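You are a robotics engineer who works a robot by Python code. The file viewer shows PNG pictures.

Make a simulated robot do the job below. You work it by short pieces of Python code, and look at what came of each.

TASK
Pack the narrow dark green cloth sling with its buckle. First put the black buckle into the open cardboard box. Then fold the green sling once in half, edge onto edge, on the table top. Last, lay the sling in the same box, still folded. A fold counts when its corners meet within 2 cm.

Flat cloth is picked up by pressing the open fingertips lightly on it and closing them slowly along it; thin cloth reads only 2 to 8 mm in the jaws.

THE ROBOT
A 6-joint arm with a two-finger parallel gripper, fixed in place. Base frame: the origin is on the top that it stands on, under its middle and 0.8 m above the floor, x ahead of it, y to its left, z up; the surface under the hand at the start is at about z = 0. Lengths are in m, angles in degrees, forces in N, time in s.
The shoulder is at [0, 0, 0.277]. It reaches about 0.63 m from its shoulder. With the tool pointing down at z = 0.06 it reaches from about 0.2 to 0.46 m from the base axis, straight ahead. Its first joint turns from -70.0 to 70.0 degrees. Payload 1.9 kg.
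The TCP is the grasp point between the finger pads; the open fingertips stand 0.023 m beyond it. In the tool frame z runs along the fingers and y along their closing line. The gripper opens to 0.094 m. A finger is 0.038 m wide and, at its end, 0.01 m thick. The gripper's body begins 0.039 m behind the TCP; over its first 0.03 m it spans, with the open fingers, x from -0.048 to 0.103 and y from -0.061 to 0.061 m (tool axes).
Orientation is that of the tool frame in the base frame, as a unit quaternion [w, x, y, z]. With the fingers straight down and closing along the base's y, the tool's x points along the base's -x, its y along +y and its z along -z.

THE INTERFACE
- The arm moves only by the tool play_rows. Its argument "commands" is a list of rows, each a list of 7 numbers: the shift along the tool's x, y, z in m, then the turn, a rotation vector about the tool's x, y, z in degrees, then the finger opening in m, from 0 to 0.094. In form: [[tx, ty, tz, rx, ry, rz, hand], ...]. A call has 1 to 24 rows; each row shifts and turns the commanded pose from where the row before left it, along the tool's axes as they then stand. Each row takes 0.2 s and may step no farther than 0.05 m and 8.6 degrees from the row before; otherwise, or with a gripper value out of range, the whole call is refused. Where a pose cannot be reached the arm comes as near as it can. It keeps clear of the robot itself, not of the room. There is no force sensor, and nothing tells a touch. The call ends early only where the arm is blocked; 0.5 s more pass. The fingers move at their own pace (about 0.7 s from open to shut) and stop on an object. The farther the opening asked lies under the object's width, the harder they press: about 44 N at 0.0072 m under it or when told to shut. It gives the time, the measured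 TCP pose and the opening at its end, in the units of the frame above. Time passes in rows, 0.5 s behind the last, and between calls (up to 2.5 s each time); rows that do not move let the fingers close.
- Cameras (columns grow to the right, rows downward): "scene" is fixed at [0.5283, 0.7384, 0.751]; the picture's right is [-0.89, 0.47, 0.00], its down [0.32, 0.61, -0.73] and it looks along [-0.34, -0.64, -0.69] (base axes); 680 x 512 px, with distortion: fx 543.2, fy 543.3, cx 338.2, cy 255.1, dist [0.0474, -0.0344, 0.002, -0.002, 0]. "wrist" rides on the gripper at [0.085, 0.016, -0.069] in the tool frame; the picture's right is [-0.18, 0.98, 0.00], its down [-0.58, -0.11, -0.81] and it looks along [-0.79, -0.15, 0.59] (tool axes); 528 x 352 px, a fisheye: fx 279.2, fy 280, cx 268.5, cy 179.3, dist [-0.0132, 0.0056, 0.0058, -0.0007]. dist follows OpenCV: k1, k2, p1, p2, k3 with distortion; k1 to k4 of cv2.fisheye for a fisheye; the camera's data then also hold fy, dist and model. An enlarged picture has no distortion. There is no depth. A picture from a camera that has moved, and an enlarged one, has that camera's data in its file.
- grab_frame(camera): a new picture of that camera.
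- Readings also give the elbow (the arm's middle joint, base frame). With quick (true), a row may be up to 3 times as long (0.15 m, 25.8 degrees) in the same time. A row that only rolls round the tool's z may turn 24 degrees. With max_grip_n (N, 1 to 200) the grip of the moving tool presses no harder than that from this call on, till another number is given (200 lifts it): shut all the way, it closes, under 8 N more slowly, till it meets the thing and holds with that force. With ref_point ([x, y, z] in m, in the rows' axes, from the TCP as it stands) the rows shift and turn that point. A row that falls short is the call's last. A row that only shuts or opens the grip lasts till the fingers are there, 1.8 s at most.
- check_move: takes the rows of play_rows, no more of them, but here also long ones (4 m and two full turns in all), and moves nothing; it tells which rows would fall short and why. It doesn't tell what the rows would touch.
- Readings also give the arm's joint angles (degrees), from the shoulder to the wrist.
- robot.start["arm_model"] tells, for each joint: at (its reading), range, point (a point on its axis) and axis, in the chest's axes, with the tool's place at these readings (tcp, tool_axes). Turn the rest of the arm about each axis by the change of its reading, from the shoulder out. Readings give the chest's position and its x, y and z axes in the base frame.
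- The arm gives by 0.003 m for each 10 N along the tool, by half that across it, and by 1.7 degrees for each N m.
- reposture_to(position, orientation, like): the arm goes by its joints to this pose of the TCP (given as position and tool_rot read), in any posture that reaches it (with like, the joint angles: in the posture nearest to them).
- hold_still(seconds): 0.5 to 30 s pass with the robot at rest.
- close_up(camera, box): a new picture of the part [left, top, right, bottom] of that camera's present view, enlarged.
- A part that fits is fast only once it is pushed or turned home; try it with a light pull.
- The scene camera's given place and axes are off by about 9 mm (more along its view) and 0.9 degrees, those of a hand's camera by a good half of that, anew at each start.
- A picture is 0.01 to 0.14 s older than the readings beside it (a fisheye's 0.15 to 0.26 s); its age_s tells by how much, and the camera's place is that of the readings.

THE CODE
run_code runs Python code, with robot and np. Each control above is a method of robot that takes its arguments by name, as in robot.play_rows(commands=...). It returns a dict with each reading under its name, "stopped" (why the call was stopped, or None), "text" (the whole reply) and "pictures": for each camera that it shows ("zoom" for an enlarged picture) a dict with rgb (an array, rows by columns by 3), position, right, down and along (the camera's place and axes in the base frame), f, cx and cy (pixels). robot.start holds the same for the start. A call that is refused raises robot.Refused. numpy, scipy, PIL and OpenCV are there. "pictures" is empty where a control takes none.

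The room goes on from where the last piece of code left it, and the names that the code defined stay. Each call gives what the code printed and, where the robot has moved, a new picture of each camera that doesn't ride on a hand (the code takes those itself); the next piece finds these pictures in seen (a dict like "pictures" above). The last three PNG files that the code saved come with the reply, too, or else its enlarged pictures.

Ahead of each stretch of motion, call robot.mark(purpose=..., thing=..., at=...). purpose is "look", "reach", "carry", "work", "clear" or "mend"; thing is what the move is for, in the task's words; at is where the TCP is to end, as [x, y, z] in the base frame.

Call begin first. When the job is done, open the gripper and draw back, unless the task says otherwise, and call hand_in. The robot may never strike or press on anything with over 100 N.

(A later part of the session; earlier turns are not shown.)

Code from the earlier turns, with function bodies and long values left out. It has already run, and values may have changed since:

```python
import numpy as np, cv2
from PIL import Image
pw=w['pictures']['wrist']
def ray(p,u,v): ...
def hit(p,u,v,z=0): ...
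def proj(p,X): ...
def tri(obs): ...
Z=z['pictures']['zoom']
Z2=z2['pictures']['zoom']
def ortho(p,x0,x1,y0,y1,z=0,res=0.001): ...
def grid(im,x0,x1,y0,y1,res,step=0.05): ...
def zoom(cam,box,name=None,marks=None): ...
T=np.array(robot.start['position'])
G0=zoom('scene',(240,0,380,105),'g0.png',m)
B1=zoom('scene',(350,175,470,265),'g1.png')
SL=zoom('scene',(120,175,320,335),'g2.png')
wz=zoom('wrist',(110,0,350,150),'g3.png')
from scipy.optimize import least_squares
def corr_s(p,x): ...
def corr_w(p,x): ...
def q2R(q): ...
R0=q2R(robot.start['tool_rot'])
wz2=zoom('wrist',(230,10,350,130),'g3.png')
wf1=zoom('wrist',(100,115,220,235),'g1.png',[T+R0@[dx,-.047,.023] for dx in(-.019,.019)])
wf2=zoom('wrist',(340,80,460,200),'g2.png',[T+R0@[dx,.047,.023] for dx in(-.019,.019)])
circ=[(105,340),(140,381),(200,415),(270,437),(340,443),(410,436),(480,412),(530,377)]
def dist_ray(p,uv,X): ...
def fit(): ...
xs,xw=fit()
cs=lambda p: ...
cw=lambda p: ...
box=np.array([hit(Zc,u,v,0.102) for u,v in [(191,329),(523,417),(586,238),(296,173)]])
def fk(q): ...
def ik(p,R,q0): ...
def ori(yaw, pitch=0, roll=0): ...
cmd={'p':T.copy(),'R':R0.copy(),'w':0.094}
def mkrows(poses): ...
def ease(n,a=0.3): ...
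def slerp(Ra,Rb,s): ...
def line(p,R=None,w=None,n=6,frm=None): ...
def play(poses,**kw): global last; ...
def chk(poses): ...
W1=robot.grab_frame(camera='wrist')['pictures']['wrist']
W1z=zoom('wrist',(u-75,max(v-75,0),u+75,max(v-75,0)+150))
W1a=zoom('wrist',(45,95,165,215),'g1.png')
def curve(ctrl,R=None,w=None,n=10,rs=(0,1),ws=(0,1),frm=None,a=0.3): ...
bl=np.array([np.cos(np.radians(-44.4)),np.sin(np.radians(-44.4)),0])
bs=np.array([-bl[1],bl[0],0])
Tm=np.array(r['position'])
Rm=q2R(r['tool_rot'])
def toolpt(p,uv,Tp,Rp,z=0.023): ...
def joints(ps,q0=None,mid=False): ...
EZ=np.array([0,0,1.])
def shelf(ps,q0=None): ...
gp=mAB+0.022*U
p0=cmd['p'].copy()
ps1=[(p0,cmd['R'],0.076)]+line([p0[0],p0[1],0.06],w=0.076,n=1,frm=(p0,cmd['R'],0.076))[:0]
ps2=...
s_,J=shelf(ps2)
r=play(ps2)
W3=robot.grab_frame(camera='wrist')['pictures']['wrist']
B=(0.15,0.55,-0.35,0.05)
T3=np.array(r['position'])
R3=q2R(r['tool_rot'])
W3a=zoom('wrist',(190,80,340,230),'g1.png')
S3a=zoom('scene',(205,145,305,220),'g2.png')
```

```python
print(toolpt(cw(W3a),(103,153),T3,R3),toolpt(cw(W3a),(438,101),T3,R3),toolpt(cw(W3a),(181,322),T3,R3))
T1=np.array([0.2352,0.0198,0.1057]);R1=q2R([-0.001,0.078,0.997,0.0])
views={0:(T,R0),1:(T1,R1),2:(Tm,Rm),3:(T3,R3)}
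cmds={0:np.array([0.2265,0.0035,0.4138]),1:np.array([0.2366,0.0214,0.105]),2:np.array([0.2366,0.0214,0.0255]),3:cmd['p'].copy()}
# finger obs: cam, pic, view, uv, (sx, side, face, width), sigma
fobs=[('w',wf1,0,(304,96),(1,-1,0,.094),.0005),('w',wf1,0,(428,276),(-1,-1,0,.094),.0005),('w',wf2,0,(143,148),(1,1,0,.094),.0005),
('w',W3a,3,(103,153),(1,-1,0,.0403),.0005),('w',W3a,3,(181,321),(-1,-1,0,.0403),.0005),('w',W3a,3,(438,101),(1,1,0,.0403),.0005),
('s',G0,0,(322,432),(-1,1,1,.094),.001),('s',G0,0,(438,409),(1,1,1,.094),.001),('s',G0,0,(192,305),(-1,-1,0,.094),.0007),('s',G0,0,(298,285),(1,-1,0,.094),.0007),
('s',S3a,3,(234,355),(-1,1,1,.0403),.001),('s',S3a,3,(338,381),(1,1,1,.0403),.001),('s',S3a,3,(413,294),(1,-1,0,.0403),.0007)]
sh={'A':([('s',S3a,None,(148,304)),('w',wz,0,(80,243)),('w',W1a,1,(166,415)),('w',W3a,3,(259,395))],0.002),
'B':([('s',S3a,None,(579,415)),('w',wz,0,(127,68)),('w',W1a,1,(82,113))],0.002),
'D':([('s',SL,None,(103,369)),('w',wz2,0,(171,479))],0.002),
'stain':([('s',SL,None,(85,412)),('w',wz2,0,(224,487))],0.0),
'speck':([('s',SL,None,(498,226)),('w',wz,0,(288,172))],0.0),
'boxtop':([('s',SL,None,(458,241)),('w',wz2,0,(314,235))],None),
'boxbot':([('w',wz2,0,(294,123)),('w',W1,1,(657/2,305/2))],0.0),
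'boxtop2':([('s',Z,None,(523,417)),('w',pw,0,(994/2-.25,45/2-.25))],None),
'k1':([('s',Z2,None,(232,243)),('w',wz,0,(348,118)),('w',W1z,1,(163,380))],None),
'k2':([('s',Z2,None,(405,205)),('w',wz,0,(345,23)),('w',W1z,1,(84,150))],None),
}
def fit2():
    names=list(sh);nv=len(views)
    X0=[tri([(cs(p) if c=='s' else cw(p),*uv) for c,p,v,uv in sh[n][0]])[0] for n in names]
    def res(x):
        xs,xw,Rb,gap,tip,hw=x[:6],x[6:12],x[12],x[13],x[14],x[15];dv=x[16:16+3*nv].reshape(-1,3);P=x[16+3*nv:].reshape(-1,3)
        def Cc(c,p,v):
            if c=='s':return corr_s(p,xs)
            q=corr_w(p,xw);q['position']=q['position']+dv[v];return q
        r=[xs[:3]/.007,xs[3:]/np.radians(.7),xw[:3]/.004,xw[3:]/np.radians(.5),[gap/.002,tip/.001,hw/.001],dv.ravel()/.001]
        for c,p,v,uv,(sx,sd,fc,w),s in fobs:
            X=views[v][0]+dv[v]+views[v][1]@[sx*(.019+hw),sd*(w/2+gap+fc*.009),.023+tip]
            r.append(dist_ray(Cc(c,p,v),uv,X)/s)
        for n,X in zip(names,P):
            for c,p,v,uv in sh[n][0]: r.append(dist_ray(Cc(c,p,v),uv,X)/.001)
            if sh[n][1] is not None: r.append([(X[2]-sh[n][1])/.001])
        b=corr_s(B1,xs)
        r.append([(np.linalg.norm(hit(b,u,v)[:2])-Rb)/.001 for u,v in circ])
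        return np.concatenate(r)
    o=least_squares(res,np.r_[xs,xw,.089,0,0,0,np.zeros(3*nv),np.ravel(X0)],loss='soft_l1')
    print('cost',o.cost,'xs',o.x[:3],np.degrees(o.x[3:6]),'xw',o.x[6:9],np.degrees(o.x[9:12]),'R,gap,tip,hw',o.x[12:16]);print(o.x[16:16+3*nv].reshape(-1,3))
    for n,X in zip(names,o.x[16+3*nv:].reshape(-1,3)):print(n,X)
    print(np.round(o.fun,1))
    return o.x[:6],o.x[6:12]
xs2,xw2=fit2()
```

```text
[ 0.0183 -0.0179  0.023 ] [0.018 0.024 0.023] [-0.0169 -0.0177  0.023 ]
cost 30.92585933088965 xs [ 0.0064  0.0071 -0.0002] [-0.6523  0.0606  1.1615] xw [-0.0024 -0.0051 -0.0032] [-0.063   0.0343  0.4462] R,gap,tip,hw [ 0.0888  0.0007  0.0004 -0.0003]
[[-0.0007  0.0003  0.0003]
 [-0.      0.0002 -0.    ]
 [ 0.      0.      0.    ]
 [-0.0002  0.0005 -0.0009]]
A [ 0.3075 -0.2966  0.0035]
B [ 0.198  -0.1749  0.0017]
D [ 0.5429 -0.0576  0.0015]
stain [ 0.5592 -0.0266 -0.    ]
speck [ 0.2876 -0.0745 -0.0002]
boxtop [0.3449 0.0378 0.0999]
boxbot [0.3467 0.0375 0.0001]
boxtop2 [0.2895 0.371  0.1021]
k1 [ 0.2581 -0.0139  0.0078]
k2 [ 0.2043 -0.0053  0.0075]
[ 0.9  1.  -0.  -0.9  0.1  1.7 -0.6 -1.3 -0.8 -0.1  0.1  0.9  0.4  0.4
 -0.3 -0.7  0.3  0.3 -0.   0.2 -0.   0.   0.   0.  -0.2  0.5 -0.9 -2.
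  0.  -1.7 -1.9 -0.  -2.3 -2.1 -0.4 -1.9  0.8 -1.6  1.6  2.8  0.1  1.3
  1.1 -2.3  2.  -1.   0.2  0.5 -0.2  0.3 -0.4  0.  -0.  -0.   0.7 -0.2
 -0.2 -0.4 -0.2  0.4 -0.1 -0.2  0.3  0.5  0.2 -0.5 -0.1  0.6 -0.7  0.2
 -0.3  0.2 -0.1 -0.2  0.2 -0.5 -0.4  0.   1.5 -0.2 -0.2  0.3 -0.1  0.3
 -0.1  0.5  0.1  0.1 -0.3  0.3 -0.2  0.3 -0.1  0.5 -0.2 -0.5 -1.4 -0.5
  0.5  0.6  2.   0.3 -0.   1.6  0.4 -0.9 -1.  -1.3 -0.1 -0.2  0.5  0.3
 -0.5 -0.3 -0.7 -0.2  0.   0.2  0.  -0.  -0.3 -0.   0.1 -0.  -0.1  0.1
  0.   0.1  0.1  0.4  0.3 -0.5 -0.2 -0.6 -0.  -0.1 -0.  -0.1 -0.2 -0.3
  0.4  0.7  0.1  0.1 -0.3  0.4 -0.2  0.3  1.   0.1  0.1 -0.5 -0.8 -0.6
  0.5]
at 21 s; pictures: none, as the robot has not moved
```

```python
xs,xw=xs2,xw2
A=np.array([0.3075,-0.2966,0]);Bc=np.array([0.198,-0.1749,0]);D=np.array([0.5429,-0.0576,0]);C=hit(cw(wz2),353,293,0.002);C[2]=0
mAB=(A+Bc)/2;mCD=(C+D)/2;L=np.linalg.norm(mCD-mAB);U=(mCD-mAB)/L;V=np.array([U[1],-U[0],0])
uv_=lambda X:np.array([(X-mAB)@U,(X-mAB)@V,X[2]])
print(L,[uv_(x) for x in(A,Bc,C,D)],'tcp',uv_(T3),uv_(cmd['p']))
for u,v in [(80,0),(105,72),(133,148),(200,280),(259,395)]:
    X=hit(cw(W3a),u,v,0.002);print(R3.T@(X-T3),uv_(X))
for u,v in [(383,0),(405,90),(420,150)]:
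    X=hit(cw(W3),u/2-.25,v/2-.25,0.002);print(R3.T@(X-T3),uv_(X))
def uvz(u,v,z):return mAB+u*U+v*V+z*EZ
frm=(uvz(0.022,0,0.023),ori(-48),0.0)
for Hh in (0.12,0.14,0.16):
    tp=[(uvz(0.022+0.14*(1-np.cos(t)),0,0.023+Hh*np.sin(t)),ori(-48,0,8*t/np.pi),0) for t in np.linspace(0,np.pi,13)]
    s_,J=shelf(tp);print(Hh,s_,J[:,7].round(4).max(),J[-1].round(1))
```

```text
0.3351627441706607 [array([-0.0044,  0.0817,  0.    ]), array([ 0.0044, -0.0817,  0.    ]), array([ 0.3392, -0.0794,  0.    ]), array([0.3311, 0.0794, 0.    ])] tcp [ 0.0217 -0.0034  0.0606] [ 0.0236 -0.0014  0.06  ]
[ 0.0187 -0.0271  0.0587] [-0.0044 -0.0236  0.002 ]
[ 0.0057 -0.0278  0.0586] [-0.0058 -0.0106  0.002 ]
[-0.0104 -0.0284  0.0586] [-0.0072  0.0055  0.002 ]
[-0.0471 -0.0259  0.0585] [-0.0066  0.0422  0.002 ]
[-0.0916 -0.0228  0.0585] [-0.0058  0.0868  0.002 ]
[ 0.063  -0.0231  0.0587] [ 0.0018 -0.0676  0.002 ]
[ 0.0389 -0.0257  0.0587] [-0.002  -0.0437  0.002 ]
[ 0.0209 -0.0277  0.0587] [-0.0049 -0.0258  0.002 ]
0.12 [0.063 0.039 0.022 0.013 0.012 0.015 0.022 0.033 0.051 0.075 0.106 0.141
 0.177] 0.0 [  4.8  89.3   0.   27.  -12.   68.6  21.    0. ]
0.14 [0.063 0.036 0.017 0.009 0.01  0.014 0.02  0.029 0.045 0.069 0.1   0.136
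 0.177] 0.0 [  4.8  89.3   0.   27.  -12.   68.6  21.    0. ]
0.16 [0.063 0.032 0.012 0.007 0.011 0.01  0.013 0.024 0.04  0.063 0.094 0.132
 0.177] 0.0 [  4.8  89.3   0.   27.  -12.   68.6  21.    0. ]
at 21 s; pictures: none, as the robot has not moved
```

```python
g=cmd['p']-0.0045*U+0.002*V;g[2]=0.023
Rg=ori(-46.5)
ps=line(g,Rg,0.04,n=4)+[(g,Rg,0.04)]
ps+=[(g,Rg,w_) for w_ in (0.035,0.03,0.025,0.02,0.015,0.01,0.005,0.0)]
robot.mark(purpose='reach',thing='green sling',at=[float(x) for x in g])
r=play(ps,max_grip_n=25)
def look(zb=(130,140,350,340),wb=None):
    global Wl,Sl,Wz
    Wl=robot.grab_frame(camera='wrist')['pictures']['wrist']
    Image.fromarray(Wl['rgb']).resize((1056,704),Image.LANCZOS).save('w0.png')
    Sl=zoom('scene',zb,'g0.png')
    if wb: Wz=zoom('wrist',wb,'g1.png')
look(wb=(190,40,350,200))
```

```text
t 39.9 pos [0.2662, -0.2234, 0.0247] err [-0.0004 -0.0007  0.0017] rot err [0.05 0.11 0.09] w 0.0024 q [40.0, 64.2, 0.0, 92.0, -7.1, 27.5, -0.6] stopped None
at 40 s; pictures: scene, w0.png, g0.png, g1.png
```

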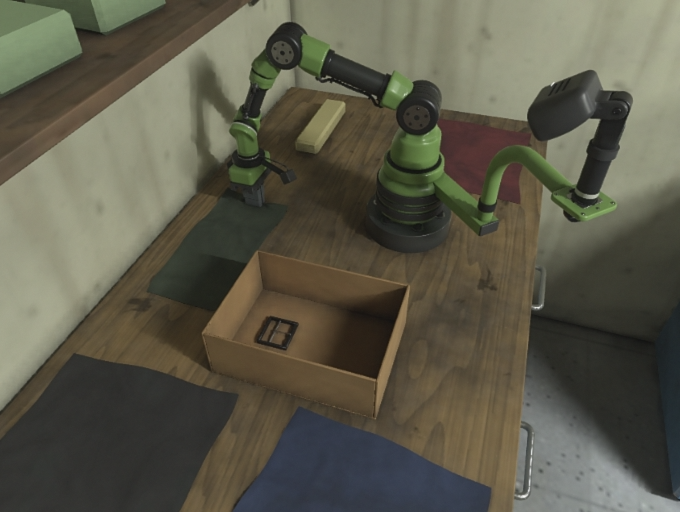

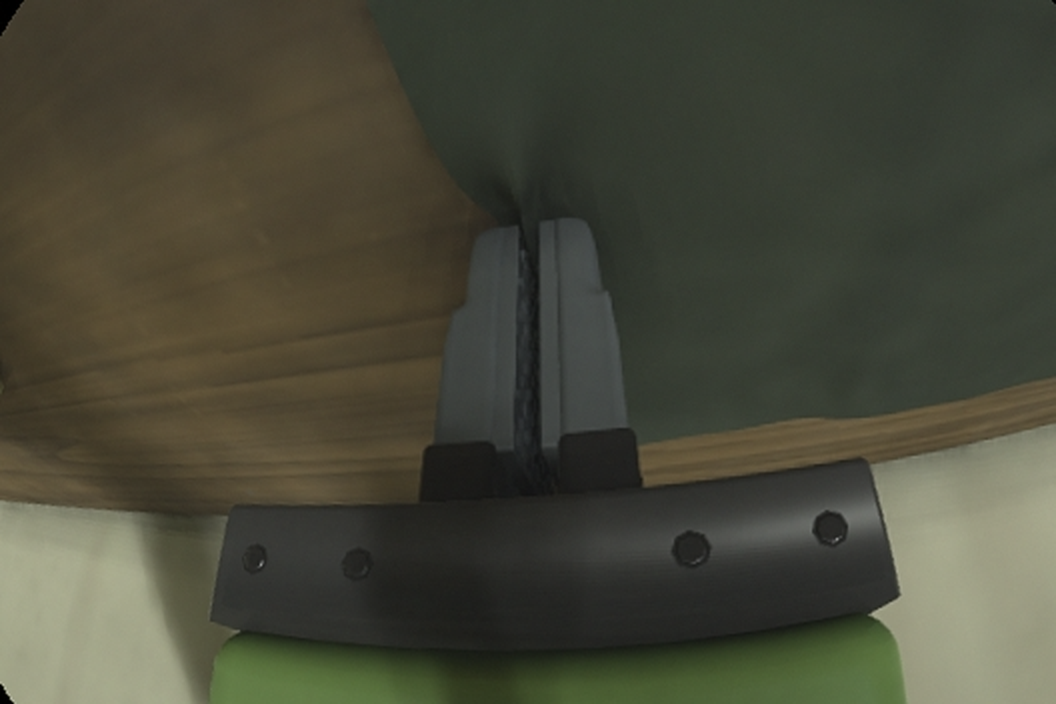

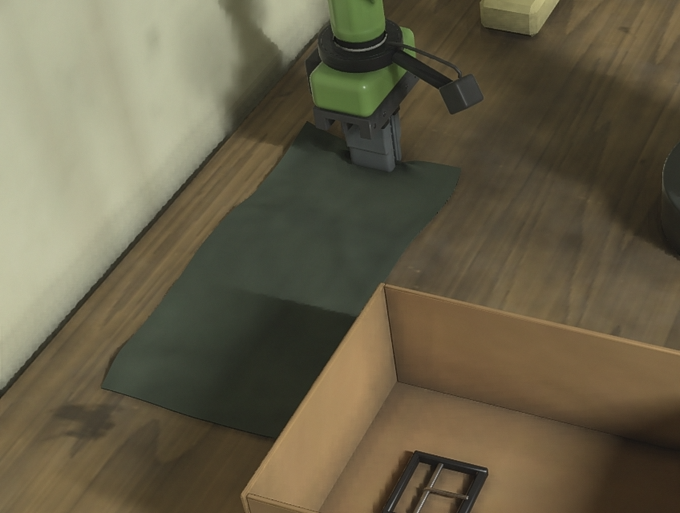

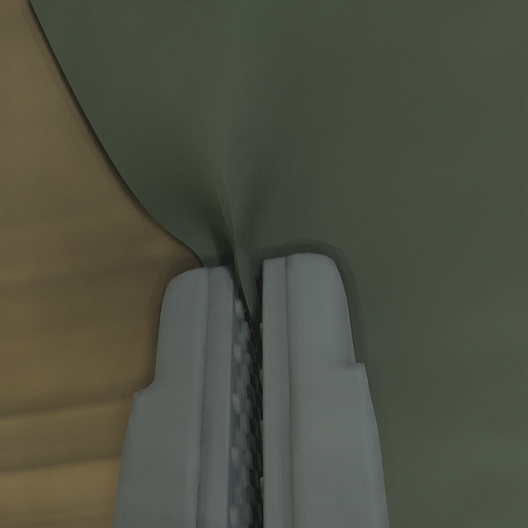

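```python
Sc=cs(Sl)
for n,(u,v) in dict(A=(307,123),B=(461,168),D=(102,389)).items():print(n,uv_(hit(Sc,u,v,0.002)))
u0,v0,_=uv_(cmd['p']);print(u0,v0)
ps=curve([uvz(u0+0.005,v0,0.045),uvz(0.12,0,0.155),uvz(0.168,0,0.172)],n=12,a=0.3)
s_,J=shelf(ps);print(s_)
for p_ in ps:print(uv_(p_[0]))
robot.mark(purpose='work',thing='green sling',at=[float(x) for x in uvz(0.315,0,0.03)])
r=play(ps)
look(zb=(130,110,370,340),wb=(150,0,390,240))
```

```text
A [-0.0133  0.0833  0.002 ]
B [ 0.0054 -0.076   0.002 ]
D [0.335  0.0747 0.002 ]
0.019056410718949972 0.000596424939325629
[0.06  0.05  0.038 0.027 0.02  0.015 0.014 0.015 0.017 0.02  0.022 0.023]
[0.0206 0.0006 0.028 ]
[0.0268 0.0006 0.0406]
[0.0379 0.0005 0.0576]
[0.0517 0.0004 0.0758]
[0.0664 0.0003 0.0935]
[0.0816 0.0002 0.1106]
[0.0978 0.0002 0.1268]
[0.1152 0.0001 0.1418]
[0.1337 0.     0.155 ]
[0.1512 0.     0.1649]
[0.1637 0.     0.1704]
[ 0.168 -0.     0.172]
t 42.9 pos [0.3713, -0.1175, 0.1719] err [-0.0002 -0.0006 -0.0001] rot err [0.09 0.21 0.09] w 0.0024 q [17.6, 47.9, 0.0, 76.1, -17.9, 65.8, 10.8] stopped None
at 43 s; pictures: scene, w0.png, g0.png, g1.png
```

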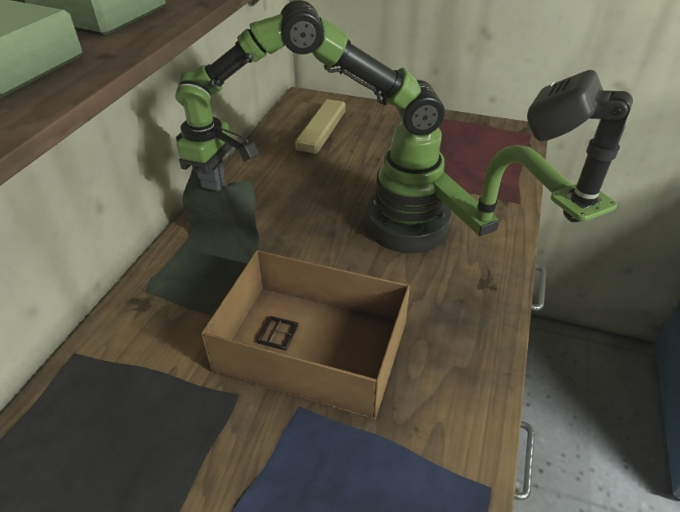

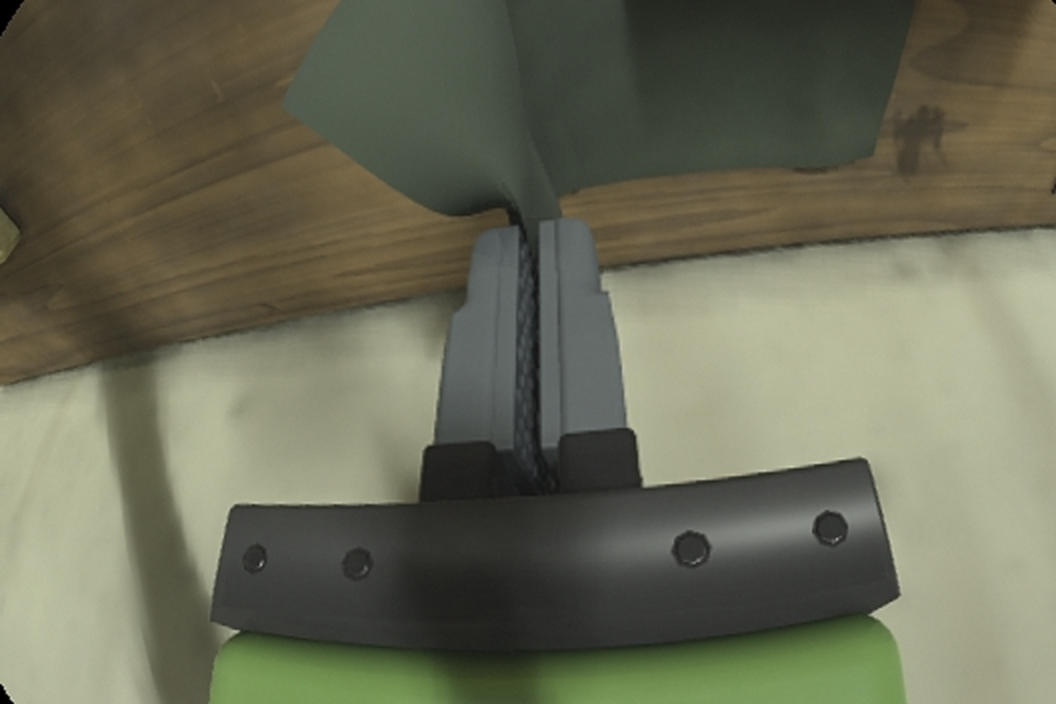

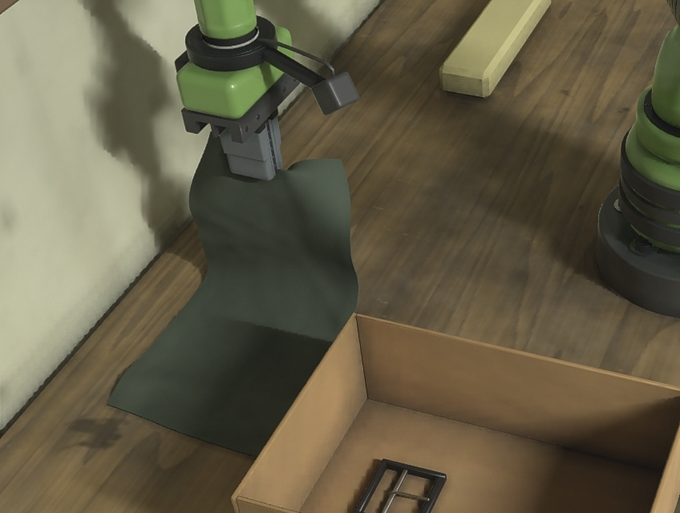

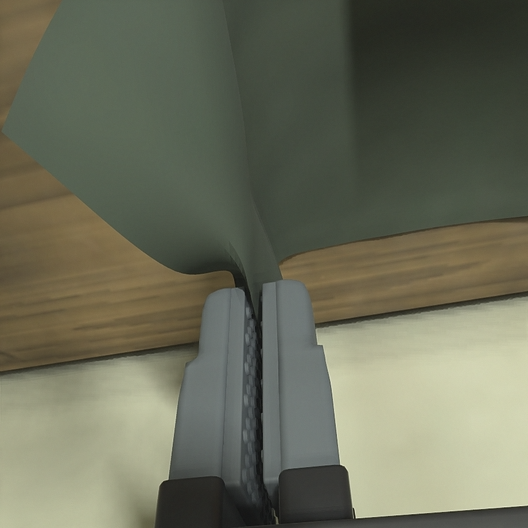

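```python
Sc=cs(Sl)
print('D',uv_(hit(Sc,108,403,0.002)),uv_(hit(cw(Wl),872/2-.25,157/2-.25,0.002)))
X,e=tri([(Sc,342,160),(cw(Wz),3,130)]);print('B',uv_(X),e)
for roll in (6,8,10,12,14):
    q,e=ik(uvz(0.314,0,0.035),ori(-49.5,0,roll),r['joint angles']);print(roll,q.round(1),round(e,4))
ps=curve([uvz(0.225,0,0.15),uvz(0.295,0,0.08),uvz(0.314,0,0.037)],ori(-49.5,0,12),n=13,a=0.3,rs=(0.2,1))
s_,J=shelf(ps)
for p_,j in zip(ps,J):
    cam=p_[0]+p_[1]@[0.113,0.018,-0.069]
    print(uv_(p_[0]),j.round(1),'cam to box',round((cam-box[3])@bl,3),round(cam[2],3))
chk(ps)
```

```text
D [0.3336 0.0782 0.002 ] [0.3352 0.082  0.002 ]
B [ 0.133  -0.0623  0.1486] [0.0018 0.0018]
6 [  3.1  94.    0.   12.3 -18.8  81.3  21.7] 0.0042
8 [  3.6  94.2   0.   12.3 -16.8  80.1  21.1] 0.0011
10 [  4.1  89.    0.   24.4 -11.3  70.2  22.3] 0.0
12 [ 4.6 86.1  0.  31.4 -6.8 63.7 22.1] 0.0
14 [ 5.2 84.2  0.  36.4 -2.7 58.8 21.1] 0.0
[ 0.172  -0.      0.1704] [ 17.   48.5   0.   75.2 -18.   66.   11.5   0. ] cam to box 0.018 0.239
[ 0.1826 -0.      0.166 ] [ 15.6  50.2   0.   73.  -18.2  66.6  12.7   0. ] cam to box 0.018 0.235
[0.198  0.     0.1587] [ 13.7  52.8   0.   69.6 -18.5  67.6  14.2   0. ] cam to box 0.018 0.228
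[0.2154 0.     0.1493] [ 11.8  55.9   0.   65.6 -18.2  68.3  15.8   0. ] cam to box 0.018 0.218
[0.2322 0.     0.1383] [ 10.3  59.1   0.   62.  -17.   68.   17.1   0. ] cam to box 0.019 0.208
[0.2481 0.     0.126 ] [  9.   62.3   0.   58.5 -15.3  67.   18.3   0. ] cam to box 0.019 0.196
[0.2627 0.     0.1122] [  8.   65.7   0.   55.1 -13.2  65.6  19.4   0. ] cam to box 0.019 0.182
[ 0.2762 -0.      0.0973] [  7.1  69.2   0.   51.6 -11.   64.1  20.3   0. ] cam to box 0.019 0.168
[0.2886 0.     0.0814] [ 6.3 73.   0.  47.7 -9.  62.7 21.   0. ] cam to box 0.019 0.152
[ 0.2994 -0.      0.065 ] [ 5.6 77.2  0.  43.1 -7.4 62.  21.5  0. ] cam to box 0.019 0.136
[0.3076 0.     0.0504] [ 5.1 81.3  0.  38.1 -6.7 62.2 21.9  0. ] cam to box 0.019 0.122
[0.3125 0.     0.0404] [ 4.8 84.5  0.  33.7 -6.7 63.1 22.1  0. ] cam to box 0.019 0.112
[0.314 0.    0.037] [ 4.6 85.7  0.  31.9 -6.8 63.7 22.1  0. ] cam to box 0.019 0.108
n 13 max step 0.0201 1.9
every row is in reach
at 43 s; pictures: scene
```

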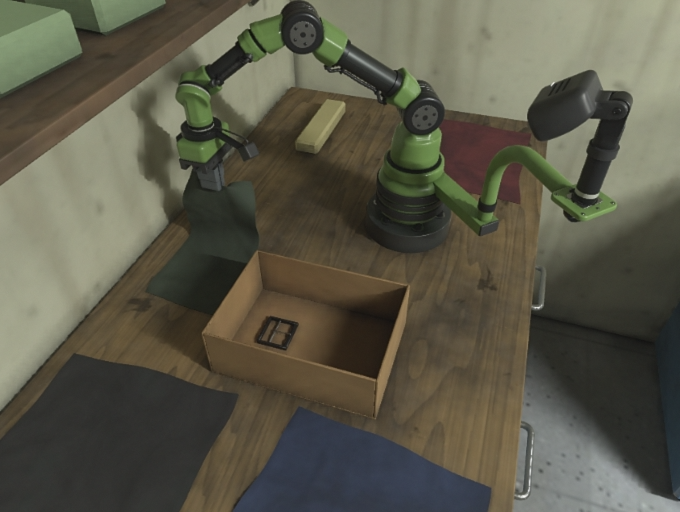

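```python
ps=curve([uvz(0.225,0.001,0.15),uvz(0.293,0.001,0.08),uvz(0.312,0.001,0.037)],ori(-49.5,0,10),n=13,a=0.3,rs=(0.3,1))
print(joints(ps)[-4:].round(3))
r=play(ps)
look(zb=(125,190,295,330),wb=(130,0,390,260))
```

```text
[[  5.367  78.591   0.     39.617 -10.823  65.967  21.932   0.   ]
 [  4.851  82.906   0.     33.973 -10.269  66.639  22.262   0.   ]
 [  4.518  86.47    0.     28.658 -10.533  68.267  22.285   0.   ]
 [  4.406  87.923   0.     26.29  -10.825  69.237  22.215   0.   ]]
t 46.7 pos [0.4739, -0.0168, 0.0387] err [-0.0001 -0.0011  0.0017] rot err [-0.19  0.17 -0.24] w 0.0024 q [4.5, 88.3, 0.0, 25.0, -11.4, 70.5, 22.2] stopped None
at 47 s; pictures: scene, w0.png, g0.png, g1.png
```

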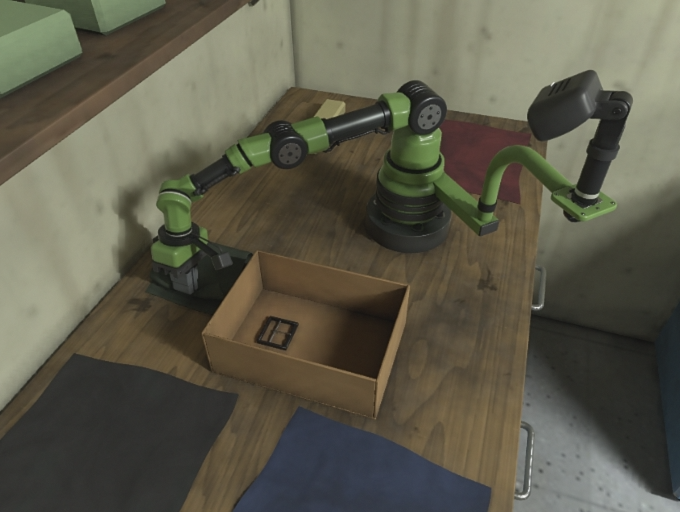

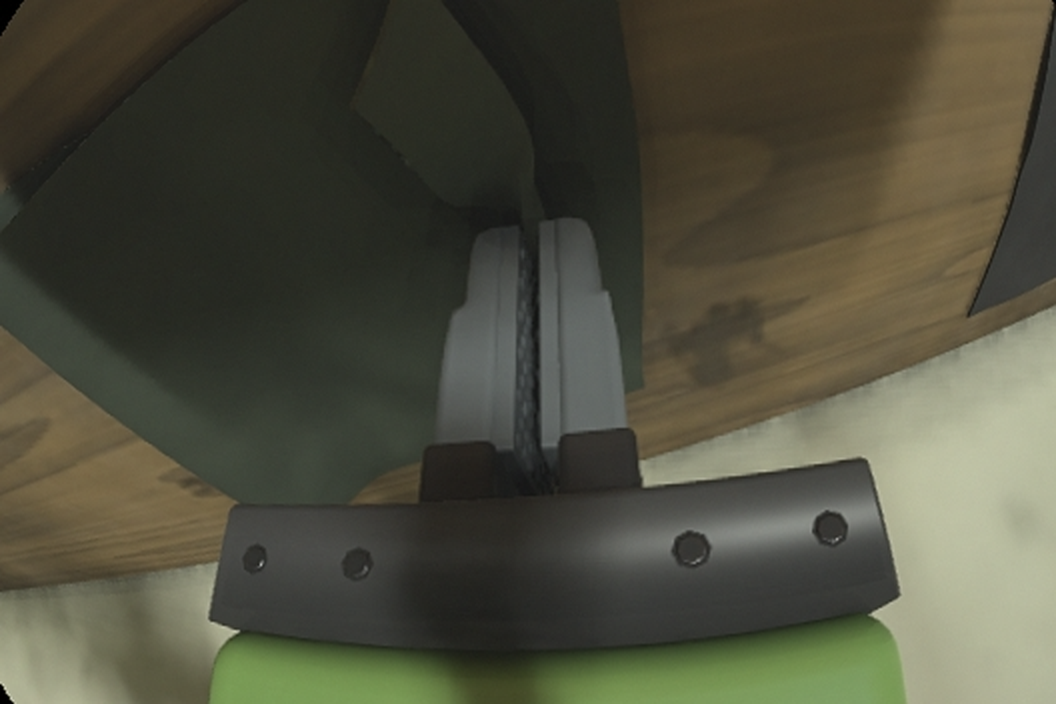

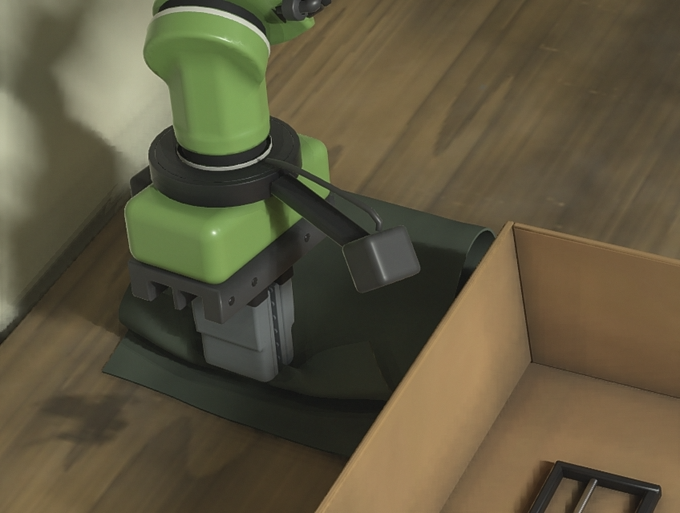

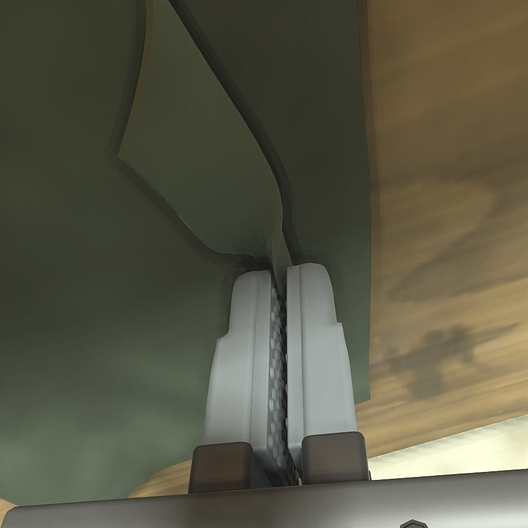

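```python
Sc=cs(Sl);Wc=cw(Wz)
X,e=tri([(Sc,372,343),(Wc,120,155)]);print('B',uv_(X),e)
print('D',uv_(hit(Sc,103,372,0.002)),uv_(hit(Wc,370,401,0.002)))
print('edge',[uv_(hit(Wc,u,v,0.002)) for u,v in[(358,5),(368,150),(372,280)]])
print('tips',uv_(np.array(r['position'])+q2R(r['tool_rot'])@[0,0,.023]))
p=cmd['p'].copy();Rr=cmd['R']
ps=[(p+np.array([0,0,dz]),Rr,w_) for dz,w_ in((-0.001,0.012),(-0.002,0.025),(-0.001,0.038),(0.0,0.05))]
robot.mark(purpose='clear',thing='green sling',at=[float(x) for x in p])
r=play(ps)
look(zb=(125,190,295,330),wb=(130,0,390,260))
```

```text
B [ 0.3013 -0.0635  0.0354] [0.0009 0.0009]
D [0.3357 0.0781 0.002 ] [0.3338 0.0819 0.002 ]
edge [array([ 0.3481, -0.0592,  0.002 ]), array([ 0.3466, -0.0306,  0.002 ]), array([0.3428, 0.0113, 0.002 ])]
tips [0.3151 0.0021 0.016 ]
t 47.9 pos [0.4732, -0.0158, 0.0374] err [-0.0008 -0.0001  0.0004] rot err [-0.19  0.17 -0.24] w 0.0503 q [4.4, 87.6, 0.0, 27.0, -10.8, 68.9, 22.5] stopped None
at 48 s; pictures: scene, w0.png, g0.png, g1.png
```

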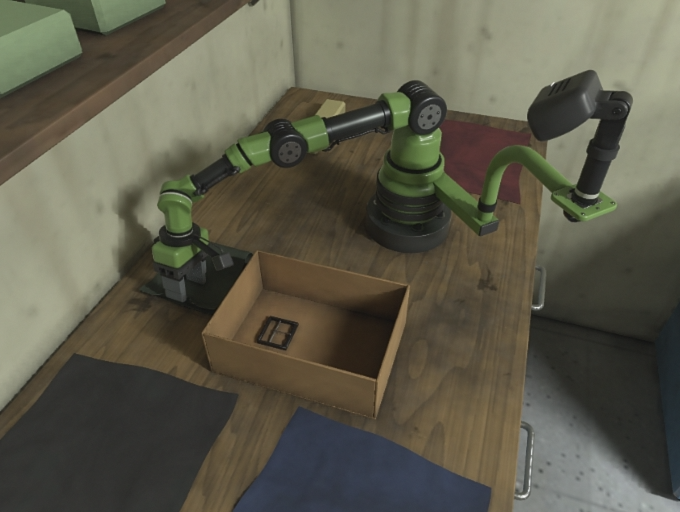

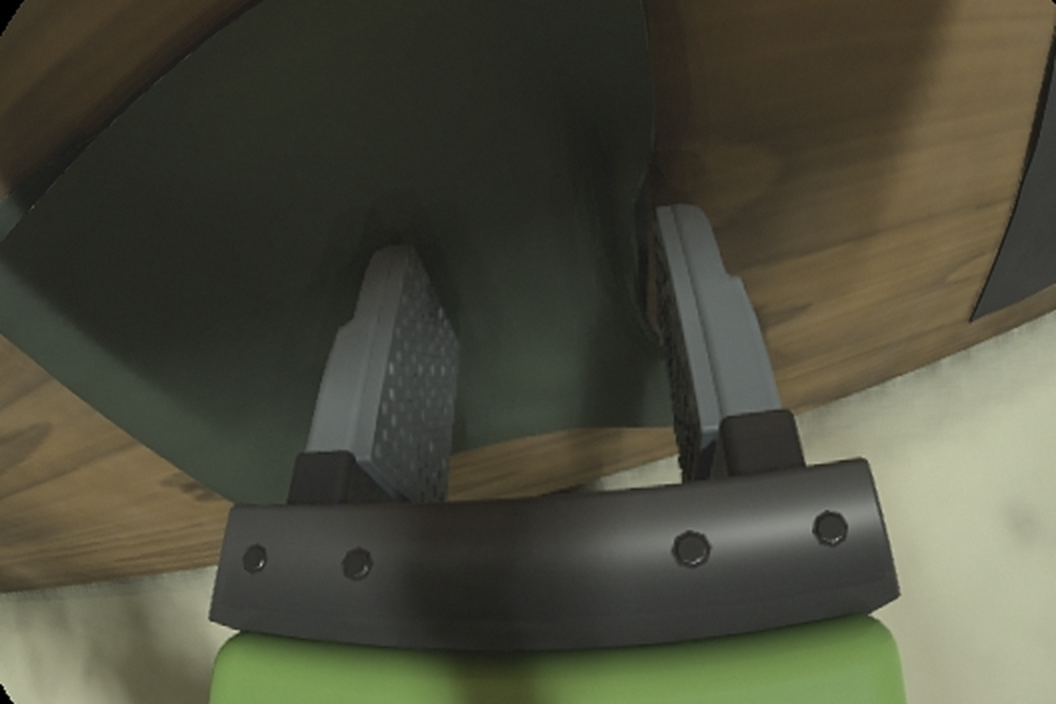

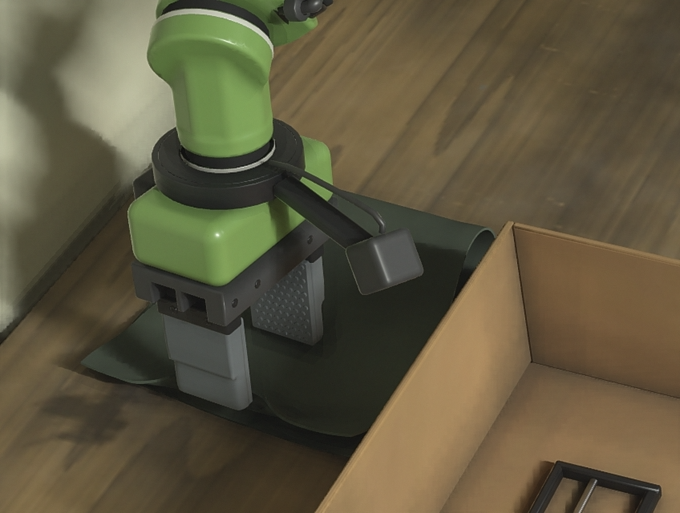

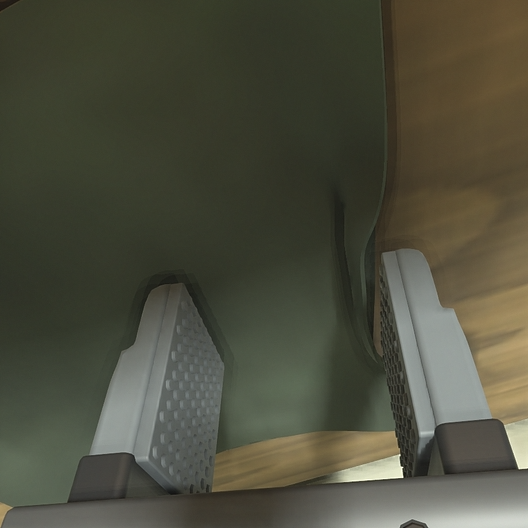

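```python
Tn=np.array(r['position']);Rn=q2R(r['tool_rot'])
camT={k:Rn.T@cw(Wl)[k] for k in('right','down','along')};camT['position']=Rn.T@(cw(Wl)['position']-Tn)
def wcam(p,R):
    q=dict(Wl)
    for k in('right','down','along'):q[k]=R@camT[k]
    q['position']=p+R@camT['position'];return q
pts=np.array([uvz(0.35,-0.08,0),uvz(0.345,0.085,0),uvz(0.17,-0.08,0.01),uvz(0.17,0.08,0.01)])
for u_,z_,yw,pt in [(0.2,0.09,-45,0),(0.2,0.09,-25,0),(0.2,0.09,-15,0),(0.2,0.09,-5,0),(0.23,0.09,-15,0),(0.23,0.09,-45,-20),(0.22,0.09,-30,-10),(0.22,0.09,-30,-15)]:
    R_=ori(yw,pt);p_=uvz(u_,0,z_);q,e=ik(p_,R_,r['joint angles'])
    print(u_,z_,yw,pt,proj(wcam(p_,R_),pts).round().tolist(),round(e,4))
```

```text
0.2 0.09 -45 0 [[499.0, -54.0], [446.0, 136.0], [180.0, -39.0], [252.0, 163.0]] 0.0
0.2 0.09 -25 0 [[504.0, 27.0], [401.0, 171.0], [235.0, -66.0], [217.0, 156.0]] 0.0
0.2 0.09 -15 0 [[495.0, 62.0], [377.0, 183.0], [267.0, -70.0], [200.0, 149.0]] 0.0
0.2 0.09 -5 0 [[482.0, 92.0], [351.0, 193.0], [300.0, -67.0], [184.0, 140.0]] 0.0
0.23 0.09 -15 0 [[474.0, 43.0], [353.0, 178.0], [205.0, -85.0], [163.0, 141.0]] 0.0
0.23 0.09 -45 -20 [[437.0, -17.0], [424.0, 188.0], [162.0, 16.0], [223.0, 215.0]] 0.0059
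0.22 0.09 -30 -10 [[477.0, 16.0], [399.0, 189.0], [194.0, -37.0], [205.0, 179.0]] 0.0
0.22 0.09 -30 -15 [[473.0, 26.0], [401.0, 203.0], [200.0, -26.0], [206.0, 190.0]] 0.0
at 48 s; pictures: none, as the robot has not moved
```

```python
ps=curve([uvz(0.308,0.001,0.075),uvz(0.26,0,0.095),uvz(0.195,0,0.09)],ori(-20),w=0.06,n=8,rs=(0.25,1),ws=(0.3,1))
s_,J=shelf(ps);print(s_,J[:,7].max());chk(ps)
robot.mark(purpose='reach',thing='green sling',at=[float(x) for x in uvz(0.19,0,0.024)])
r=play(ps)
look(zb=(125,200,285,330),wb=(408,0,528,120))
```

```text
[0.16  0.134 0.108 0.089 0.077 0.067 0.06  0.057] 1.0600383659072915e-08
n 8 max step 0.0237 8.15
every row is in reach
t 50.0 pos [0.3899, -0.0999, 0.0897] err [-0.0007 -0.0021 -0.0003] rot err [ 0.11 -0.02  0.08] w 0.0596 q [14.2, 61.6, 0.0, 71.7, -14.4, 54.4, -8.7] stopped None
at 50 s; pictures: scene, w0.png, g0.png, g1.png
```

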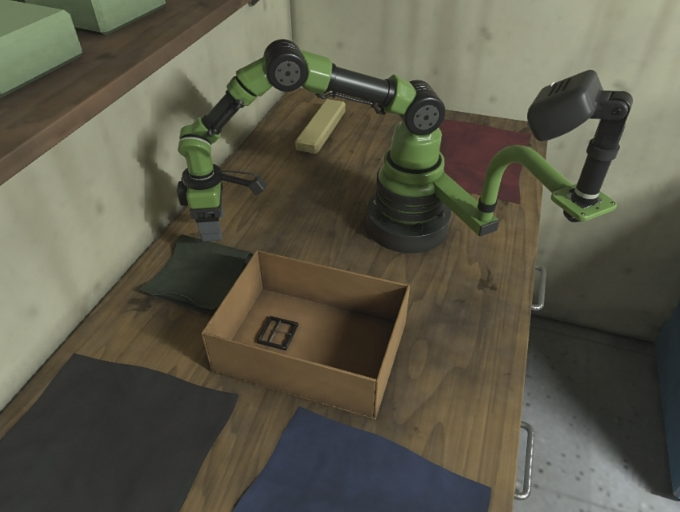

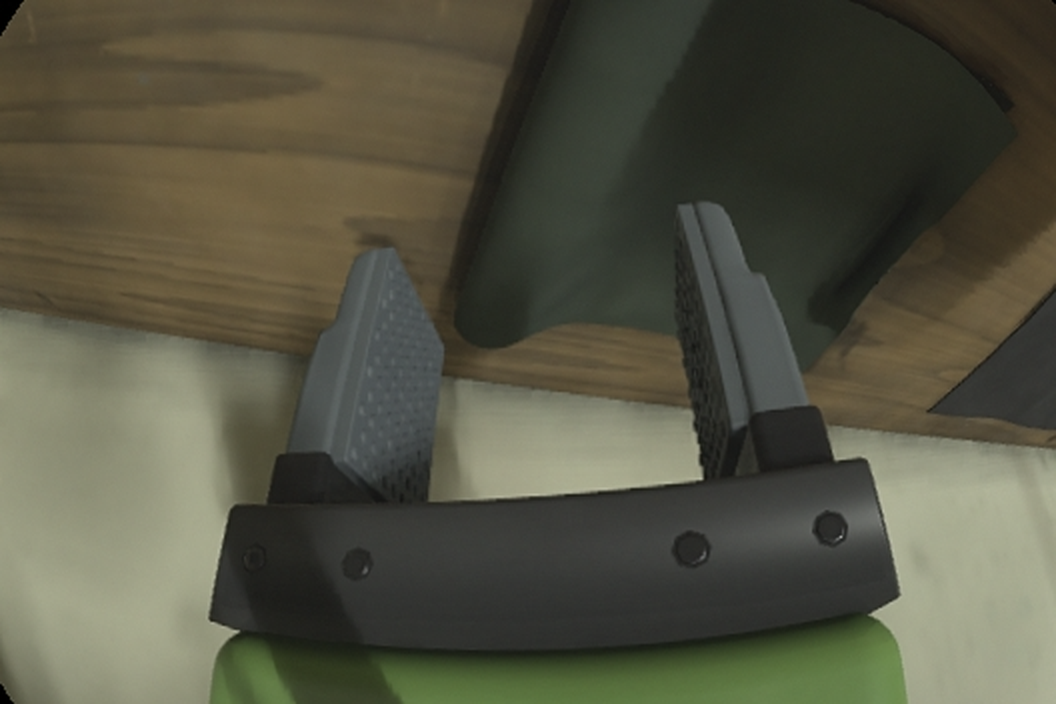

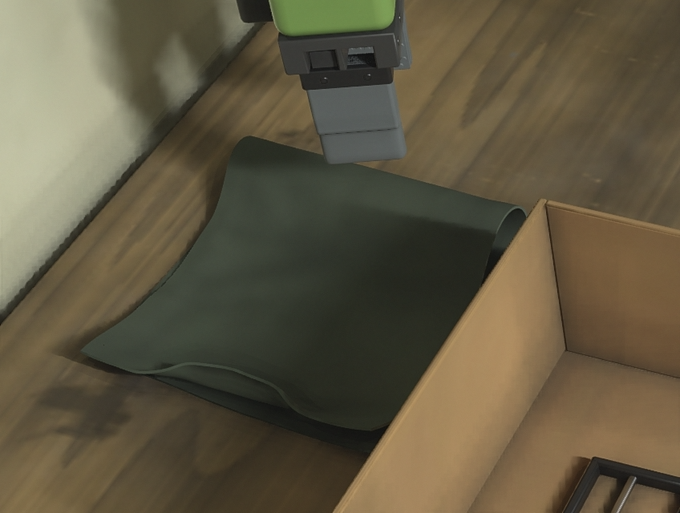

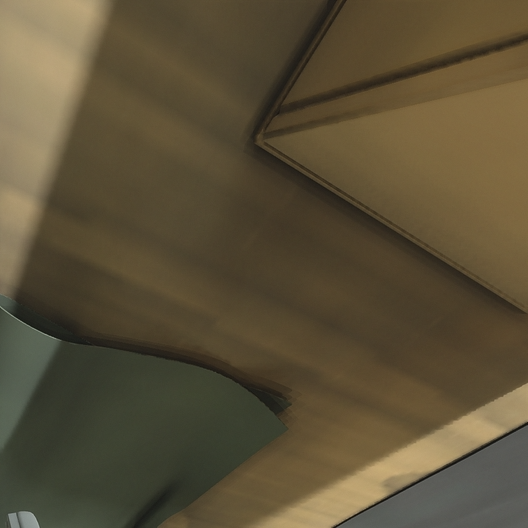

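```python
Sa=zoom('scene',(130,255,220,323),'g0.png')
Wa=zoom('wrist',(478,35,528,85),'g1.png')
Wb=zoom('wrist',(375,125,445,195),'g2.png')
```

```text
at 50 s; pictures: g0.png, g1.png, g2.png
```

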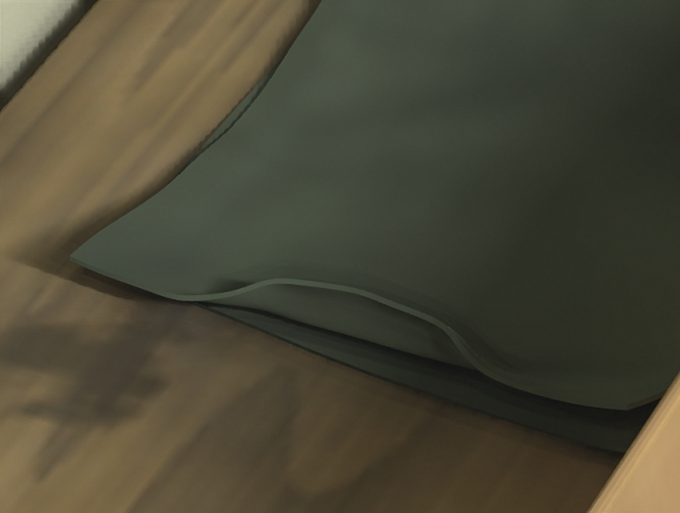

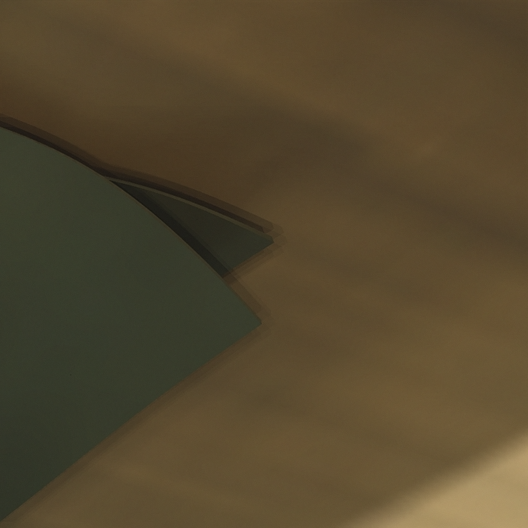

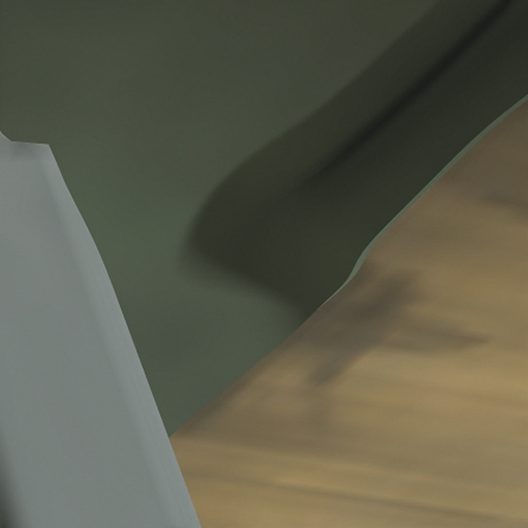

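```python
Sac=cs(Sa);Wac=cw(Wa);Wbc=cw(Wb)
Cn=hit(Wac,275,240,0.002);print('C',uv_(Cn))
Bn,e=tri([(Sac,627,409),(Wac,263,323)]);print('B',uv_(Bn),e,'BC',np.linalg.norm(Bn-Cn))
Dn=hit(cs(zoomD:=dict(Sl)),0,0) if False else mAB+0.3352*U+0.0785*V+0.002*EZ
for zz in (0.003,0.006,0.009,0.012,0.015):
    X=hit(Sac,70,257,zz);print(zz,uv_(X),'AD',round(np.linalg.norm(X-Dn),4),proj(Wbc,X).round())
print('D proj',proj(Sac,Dn))
print('shadow tip',uv_(hit(Sac,12,256,0)))
# box shadow direction: top corner and its shadow
print('box shadow',hit(cs(SL),255,252,0.002)-np.array([0.3449,0.0378,0.1]))
Slc=cs(Sl);Wlc=cw(Wl)
print('loop near', [uv_(hit(Slc,517,207,zz)) for zz in (0.02,0.025,0.03)])
print('loop far', [uv_(hit(Slc,247,137,zz)) for zz in (0.02,0.025,0.03)])
for zz in (0.008,0.012,0.016):print('loop w',[uv_(hit(Wlc,u/2,v/2,zz)) for u,v in[(568,0),(515,130),(480,225),(455,315)]])
print(uv_(tri([(Slc,247,137),(Wlc,478/2,346/2)])[0]))
```

```text
C [ 0.3527 -0.0788  0.002 ]
B [ 0.3462 -0.0724  0.0167] [0.0007 0.0007] BC 0.017256720706129044
0.003 [0.3342 0.092  0.003 ] AD 0.0136 [[ 52. 408.]]
0.006 [0.3365 0.0897 0.006 ] AD 0.012 [[ 76. 416.]]
0.009 [0.3387 0.0873 0.009 ] AD 0.0118 [[101. 425.]]
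0.012 [0.341 0.085 0.012] AD 0.0132 [[126. 433.]]
0.015 [0.3432 0.0826 0.015 ] AD 0.0158 [[152. 442.]]
D proj [[115.57   274.5208]]
shadow tip [0.3363 0.1085 0.    ]
box shadow [ 0.0898 -0.1541 -0.098 ]
loop near [array([ 0.1914, -0.0736,  0.02  ]), array([ 0.1962, -0.0765,  0.025 ]), array([ 0.201 , -0.0794,  0.03  ])]
loop far [array([0.1859, 0.084 , 0.02  ]), array([0.1908, 0.0801, 0.025 ]), array([0.1956, 0.0761, 0.03  ])]
loop w [array([ 0.188 , -0.0469,  0.008 ]), array([ 0.184 , -0.0029,  0.008 ]), array([0.1807, 0.0369, 0.008 ]), array([0.1789, 0.0864, 0.008 ])]
loop w [array([ 0.1874, -0.048 ,  0.012 ]), array([ 0.1836, -0.0052,  0.012 ]), array([0.1803, 0.0335, 0.012 ]), array([0.1786, 0.0817, 0.012 ])]
loop w [array([ 0.1869, -0.0491,  0.016 ]), array([ 0.1832, -0.0075,  0.016 ]), array([0.18  , 0.0301, 0.016 ]), array([0.1783, 0.0769, 0.016 ])]
[0.1891 0.0818 0.0244]
at 50 s; pictures: none, as the robot has not moved
```

```python
Sa0=Sa
r=robot.hold_still(seconds=2.0)
Sa=zoom('scene',(130,255,220,323),'g0.png')
Wa2=zoom('wrist',(478,35,528,85),'g1.png')
Sac=cs(Sa)
for uv_s in [(200,298),(275,281),(350,288),(440,324),(490,375)]:
    print([uv_(hit(Sac,*uv_s,zz)) for zz in(0.006,0.016,0.022)])
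print('kink', uv_(tri([(Sac,275,281),(Wbc,355,272)])[0]),tri([(Sac,275,281),(Wbc,355,272)])[1])
```

```text
[array([0.3385, 0.051 , 0.006 ]), array([0.346 , 0.0437, 0.016 ]), array([0.3505, 0.0393, 0.022 ])]
[array([0.3277, 0.0364, 0.006 ]), array([0.3353, 0.0293, 0.016 ]), array([0.3398, 0.025 , 0.022 ])]
[array([0.3239, 0.0174, 0.006 ]), array([0.3316, 0.0105, 0.016 ]), array([0.3362, 0.0064, 0.022 ])]
[array([ 0.3277, -0.0101,  0.006 ]), array([ 0.3353, -0.0166,  0.016 ]), array([ 0.3399, -0.0205,  0.022 ])]
[array([ 0.3388, -0.0302,  0.006 ]), array([ 0.3463, -0.0364,  0.016 ]), array([ 0.3508, -0.0401,  0.022 ])]
kink [0.3363 0.0304 0.0193] [0.0028 0.0028]
at 52 s; pictures: scene, g0.png, g1.png
```

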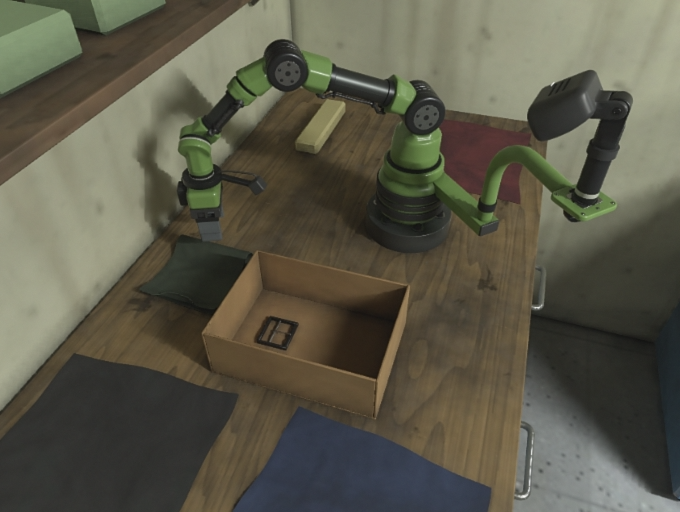

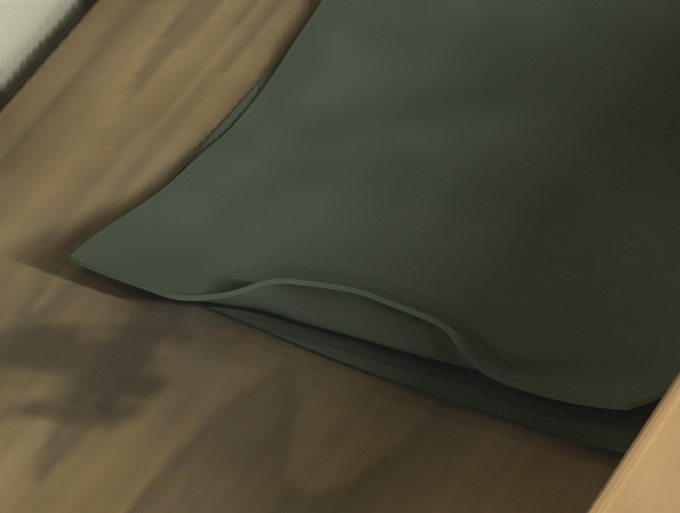

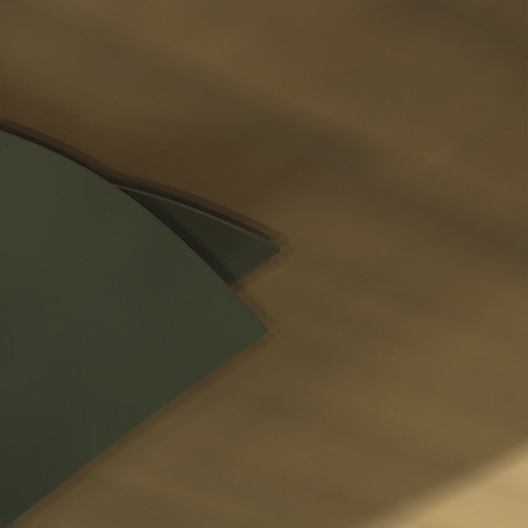

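```python
Rp=ori(-49,0,25)
ps=curve([uvz(0.27,0.003,0.08),uvz(0.318,0.004,0.066),uvz(0.327,0.004,0.048)],Rp,w=0.004,n=8,rs=(0,0.9),ws=(0,0.7))
ps+=line(uvz(0.339,0.004,0.0277),n=4,frm=ps[-1])
ps+=[ps[-1]]*3
s_,J=shelf(ps);print(s_,J[:,7].max().round(4),J[-1].round(1));chk(ps)
ps_b=curve([uvz(0.33,0.004,0.06),uvz(0.29,0.002,0.085),uvz(0.22,0,0.085),uvz(0.189,0,0.07)],ori(42),w=0.04,n=16,rs=(0.15,1.0),ws=(0.3,0.8),frm=ps[-1],a=0.2)
sv=dict(cmd);cmd.update(p=ps[-1][0],R=ps[-1][1],w=0.004)
s_,J=shelf(ps_b,J[-1][:7]);print(s_,J[:,7].round(4),np.linalg.norm(np.array(mkrows(ps_b))[:,3:6],axis=1).round(1))
for p_ in ps_b:
    cam=p_[0]+p_[1]@[0.113,0.018,-0.069];print(uv_(p_[0]),'cam to box',round((cam-box[3])@bl,3),round(cam[2],3))
cmd.update(sv)
```

```text
[0.06  0.068 0.076 0.085 0.094 0.108 0.126 0.135 0.14  0.15  0.162 0.169
 0.169 0.169 0.169] 0.0 [ 5.9 87.6  0.  33.8 12.8 51.3 12.9  0. ]
n 15 max step 0.0229 8.39
every row is in reach
[0.164 0.151 0.135 0.123 0.113 0.106 0.1   0.095 0.09  0.085 0.08  0.075
 0.071 0.068 0.066 0.066] [0. 0. 0. 0. 0. 0. 0. 0. 0. 0. 0. 0. 0. 0. 0. 0.] [ 0.   0.   0.   4.   6.5  7.9  9.   9.7 10.  10.   9.6  8.9  7.8  6.
  3.3  0.9]
[0.338 0.004 0.031] cam to box 0.022 0.101
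[0.3351 0.004  0.0394] cam to box 0.022 0.11
[0.3299 0.0038 0.0506] cam to box 0.022 0.121
[0.3225 0.0036 0.0615] cam to box 0.021 0.13
[0.313  0.0031 0.0705] cam to box 0.021 0.137
[0.3015 0.0026 0.0769] cam to box 0.022 0.141
[0.2891 0.0021 0.0812] cam to box 0.026 0.144
[0.2762 0.0016 0.0837] cam to box 0.032 0.145
[0.2631 0.0012 0.0848] cam to box 0.041 0.145
[0.2499 0.0009 0.0849] cam to box 0.052 0.146
[0.2368 0.0005 0.084 ] cam to box 0.064 0.146
[0.2238 0.0003 0.0819] cam to box 0.077 0.146
[0.211  0.0001 0.0786] cam to box 0.089 0.144
[0.1995 0.     0.0746] cam to box 0.099 0.142
[0.1916 0.     0.0712] cam to box 0.104 0.14
[0.189 0.    0.07 ] cam to box 0.105 0.139
at 52 s; pictures: scene
```

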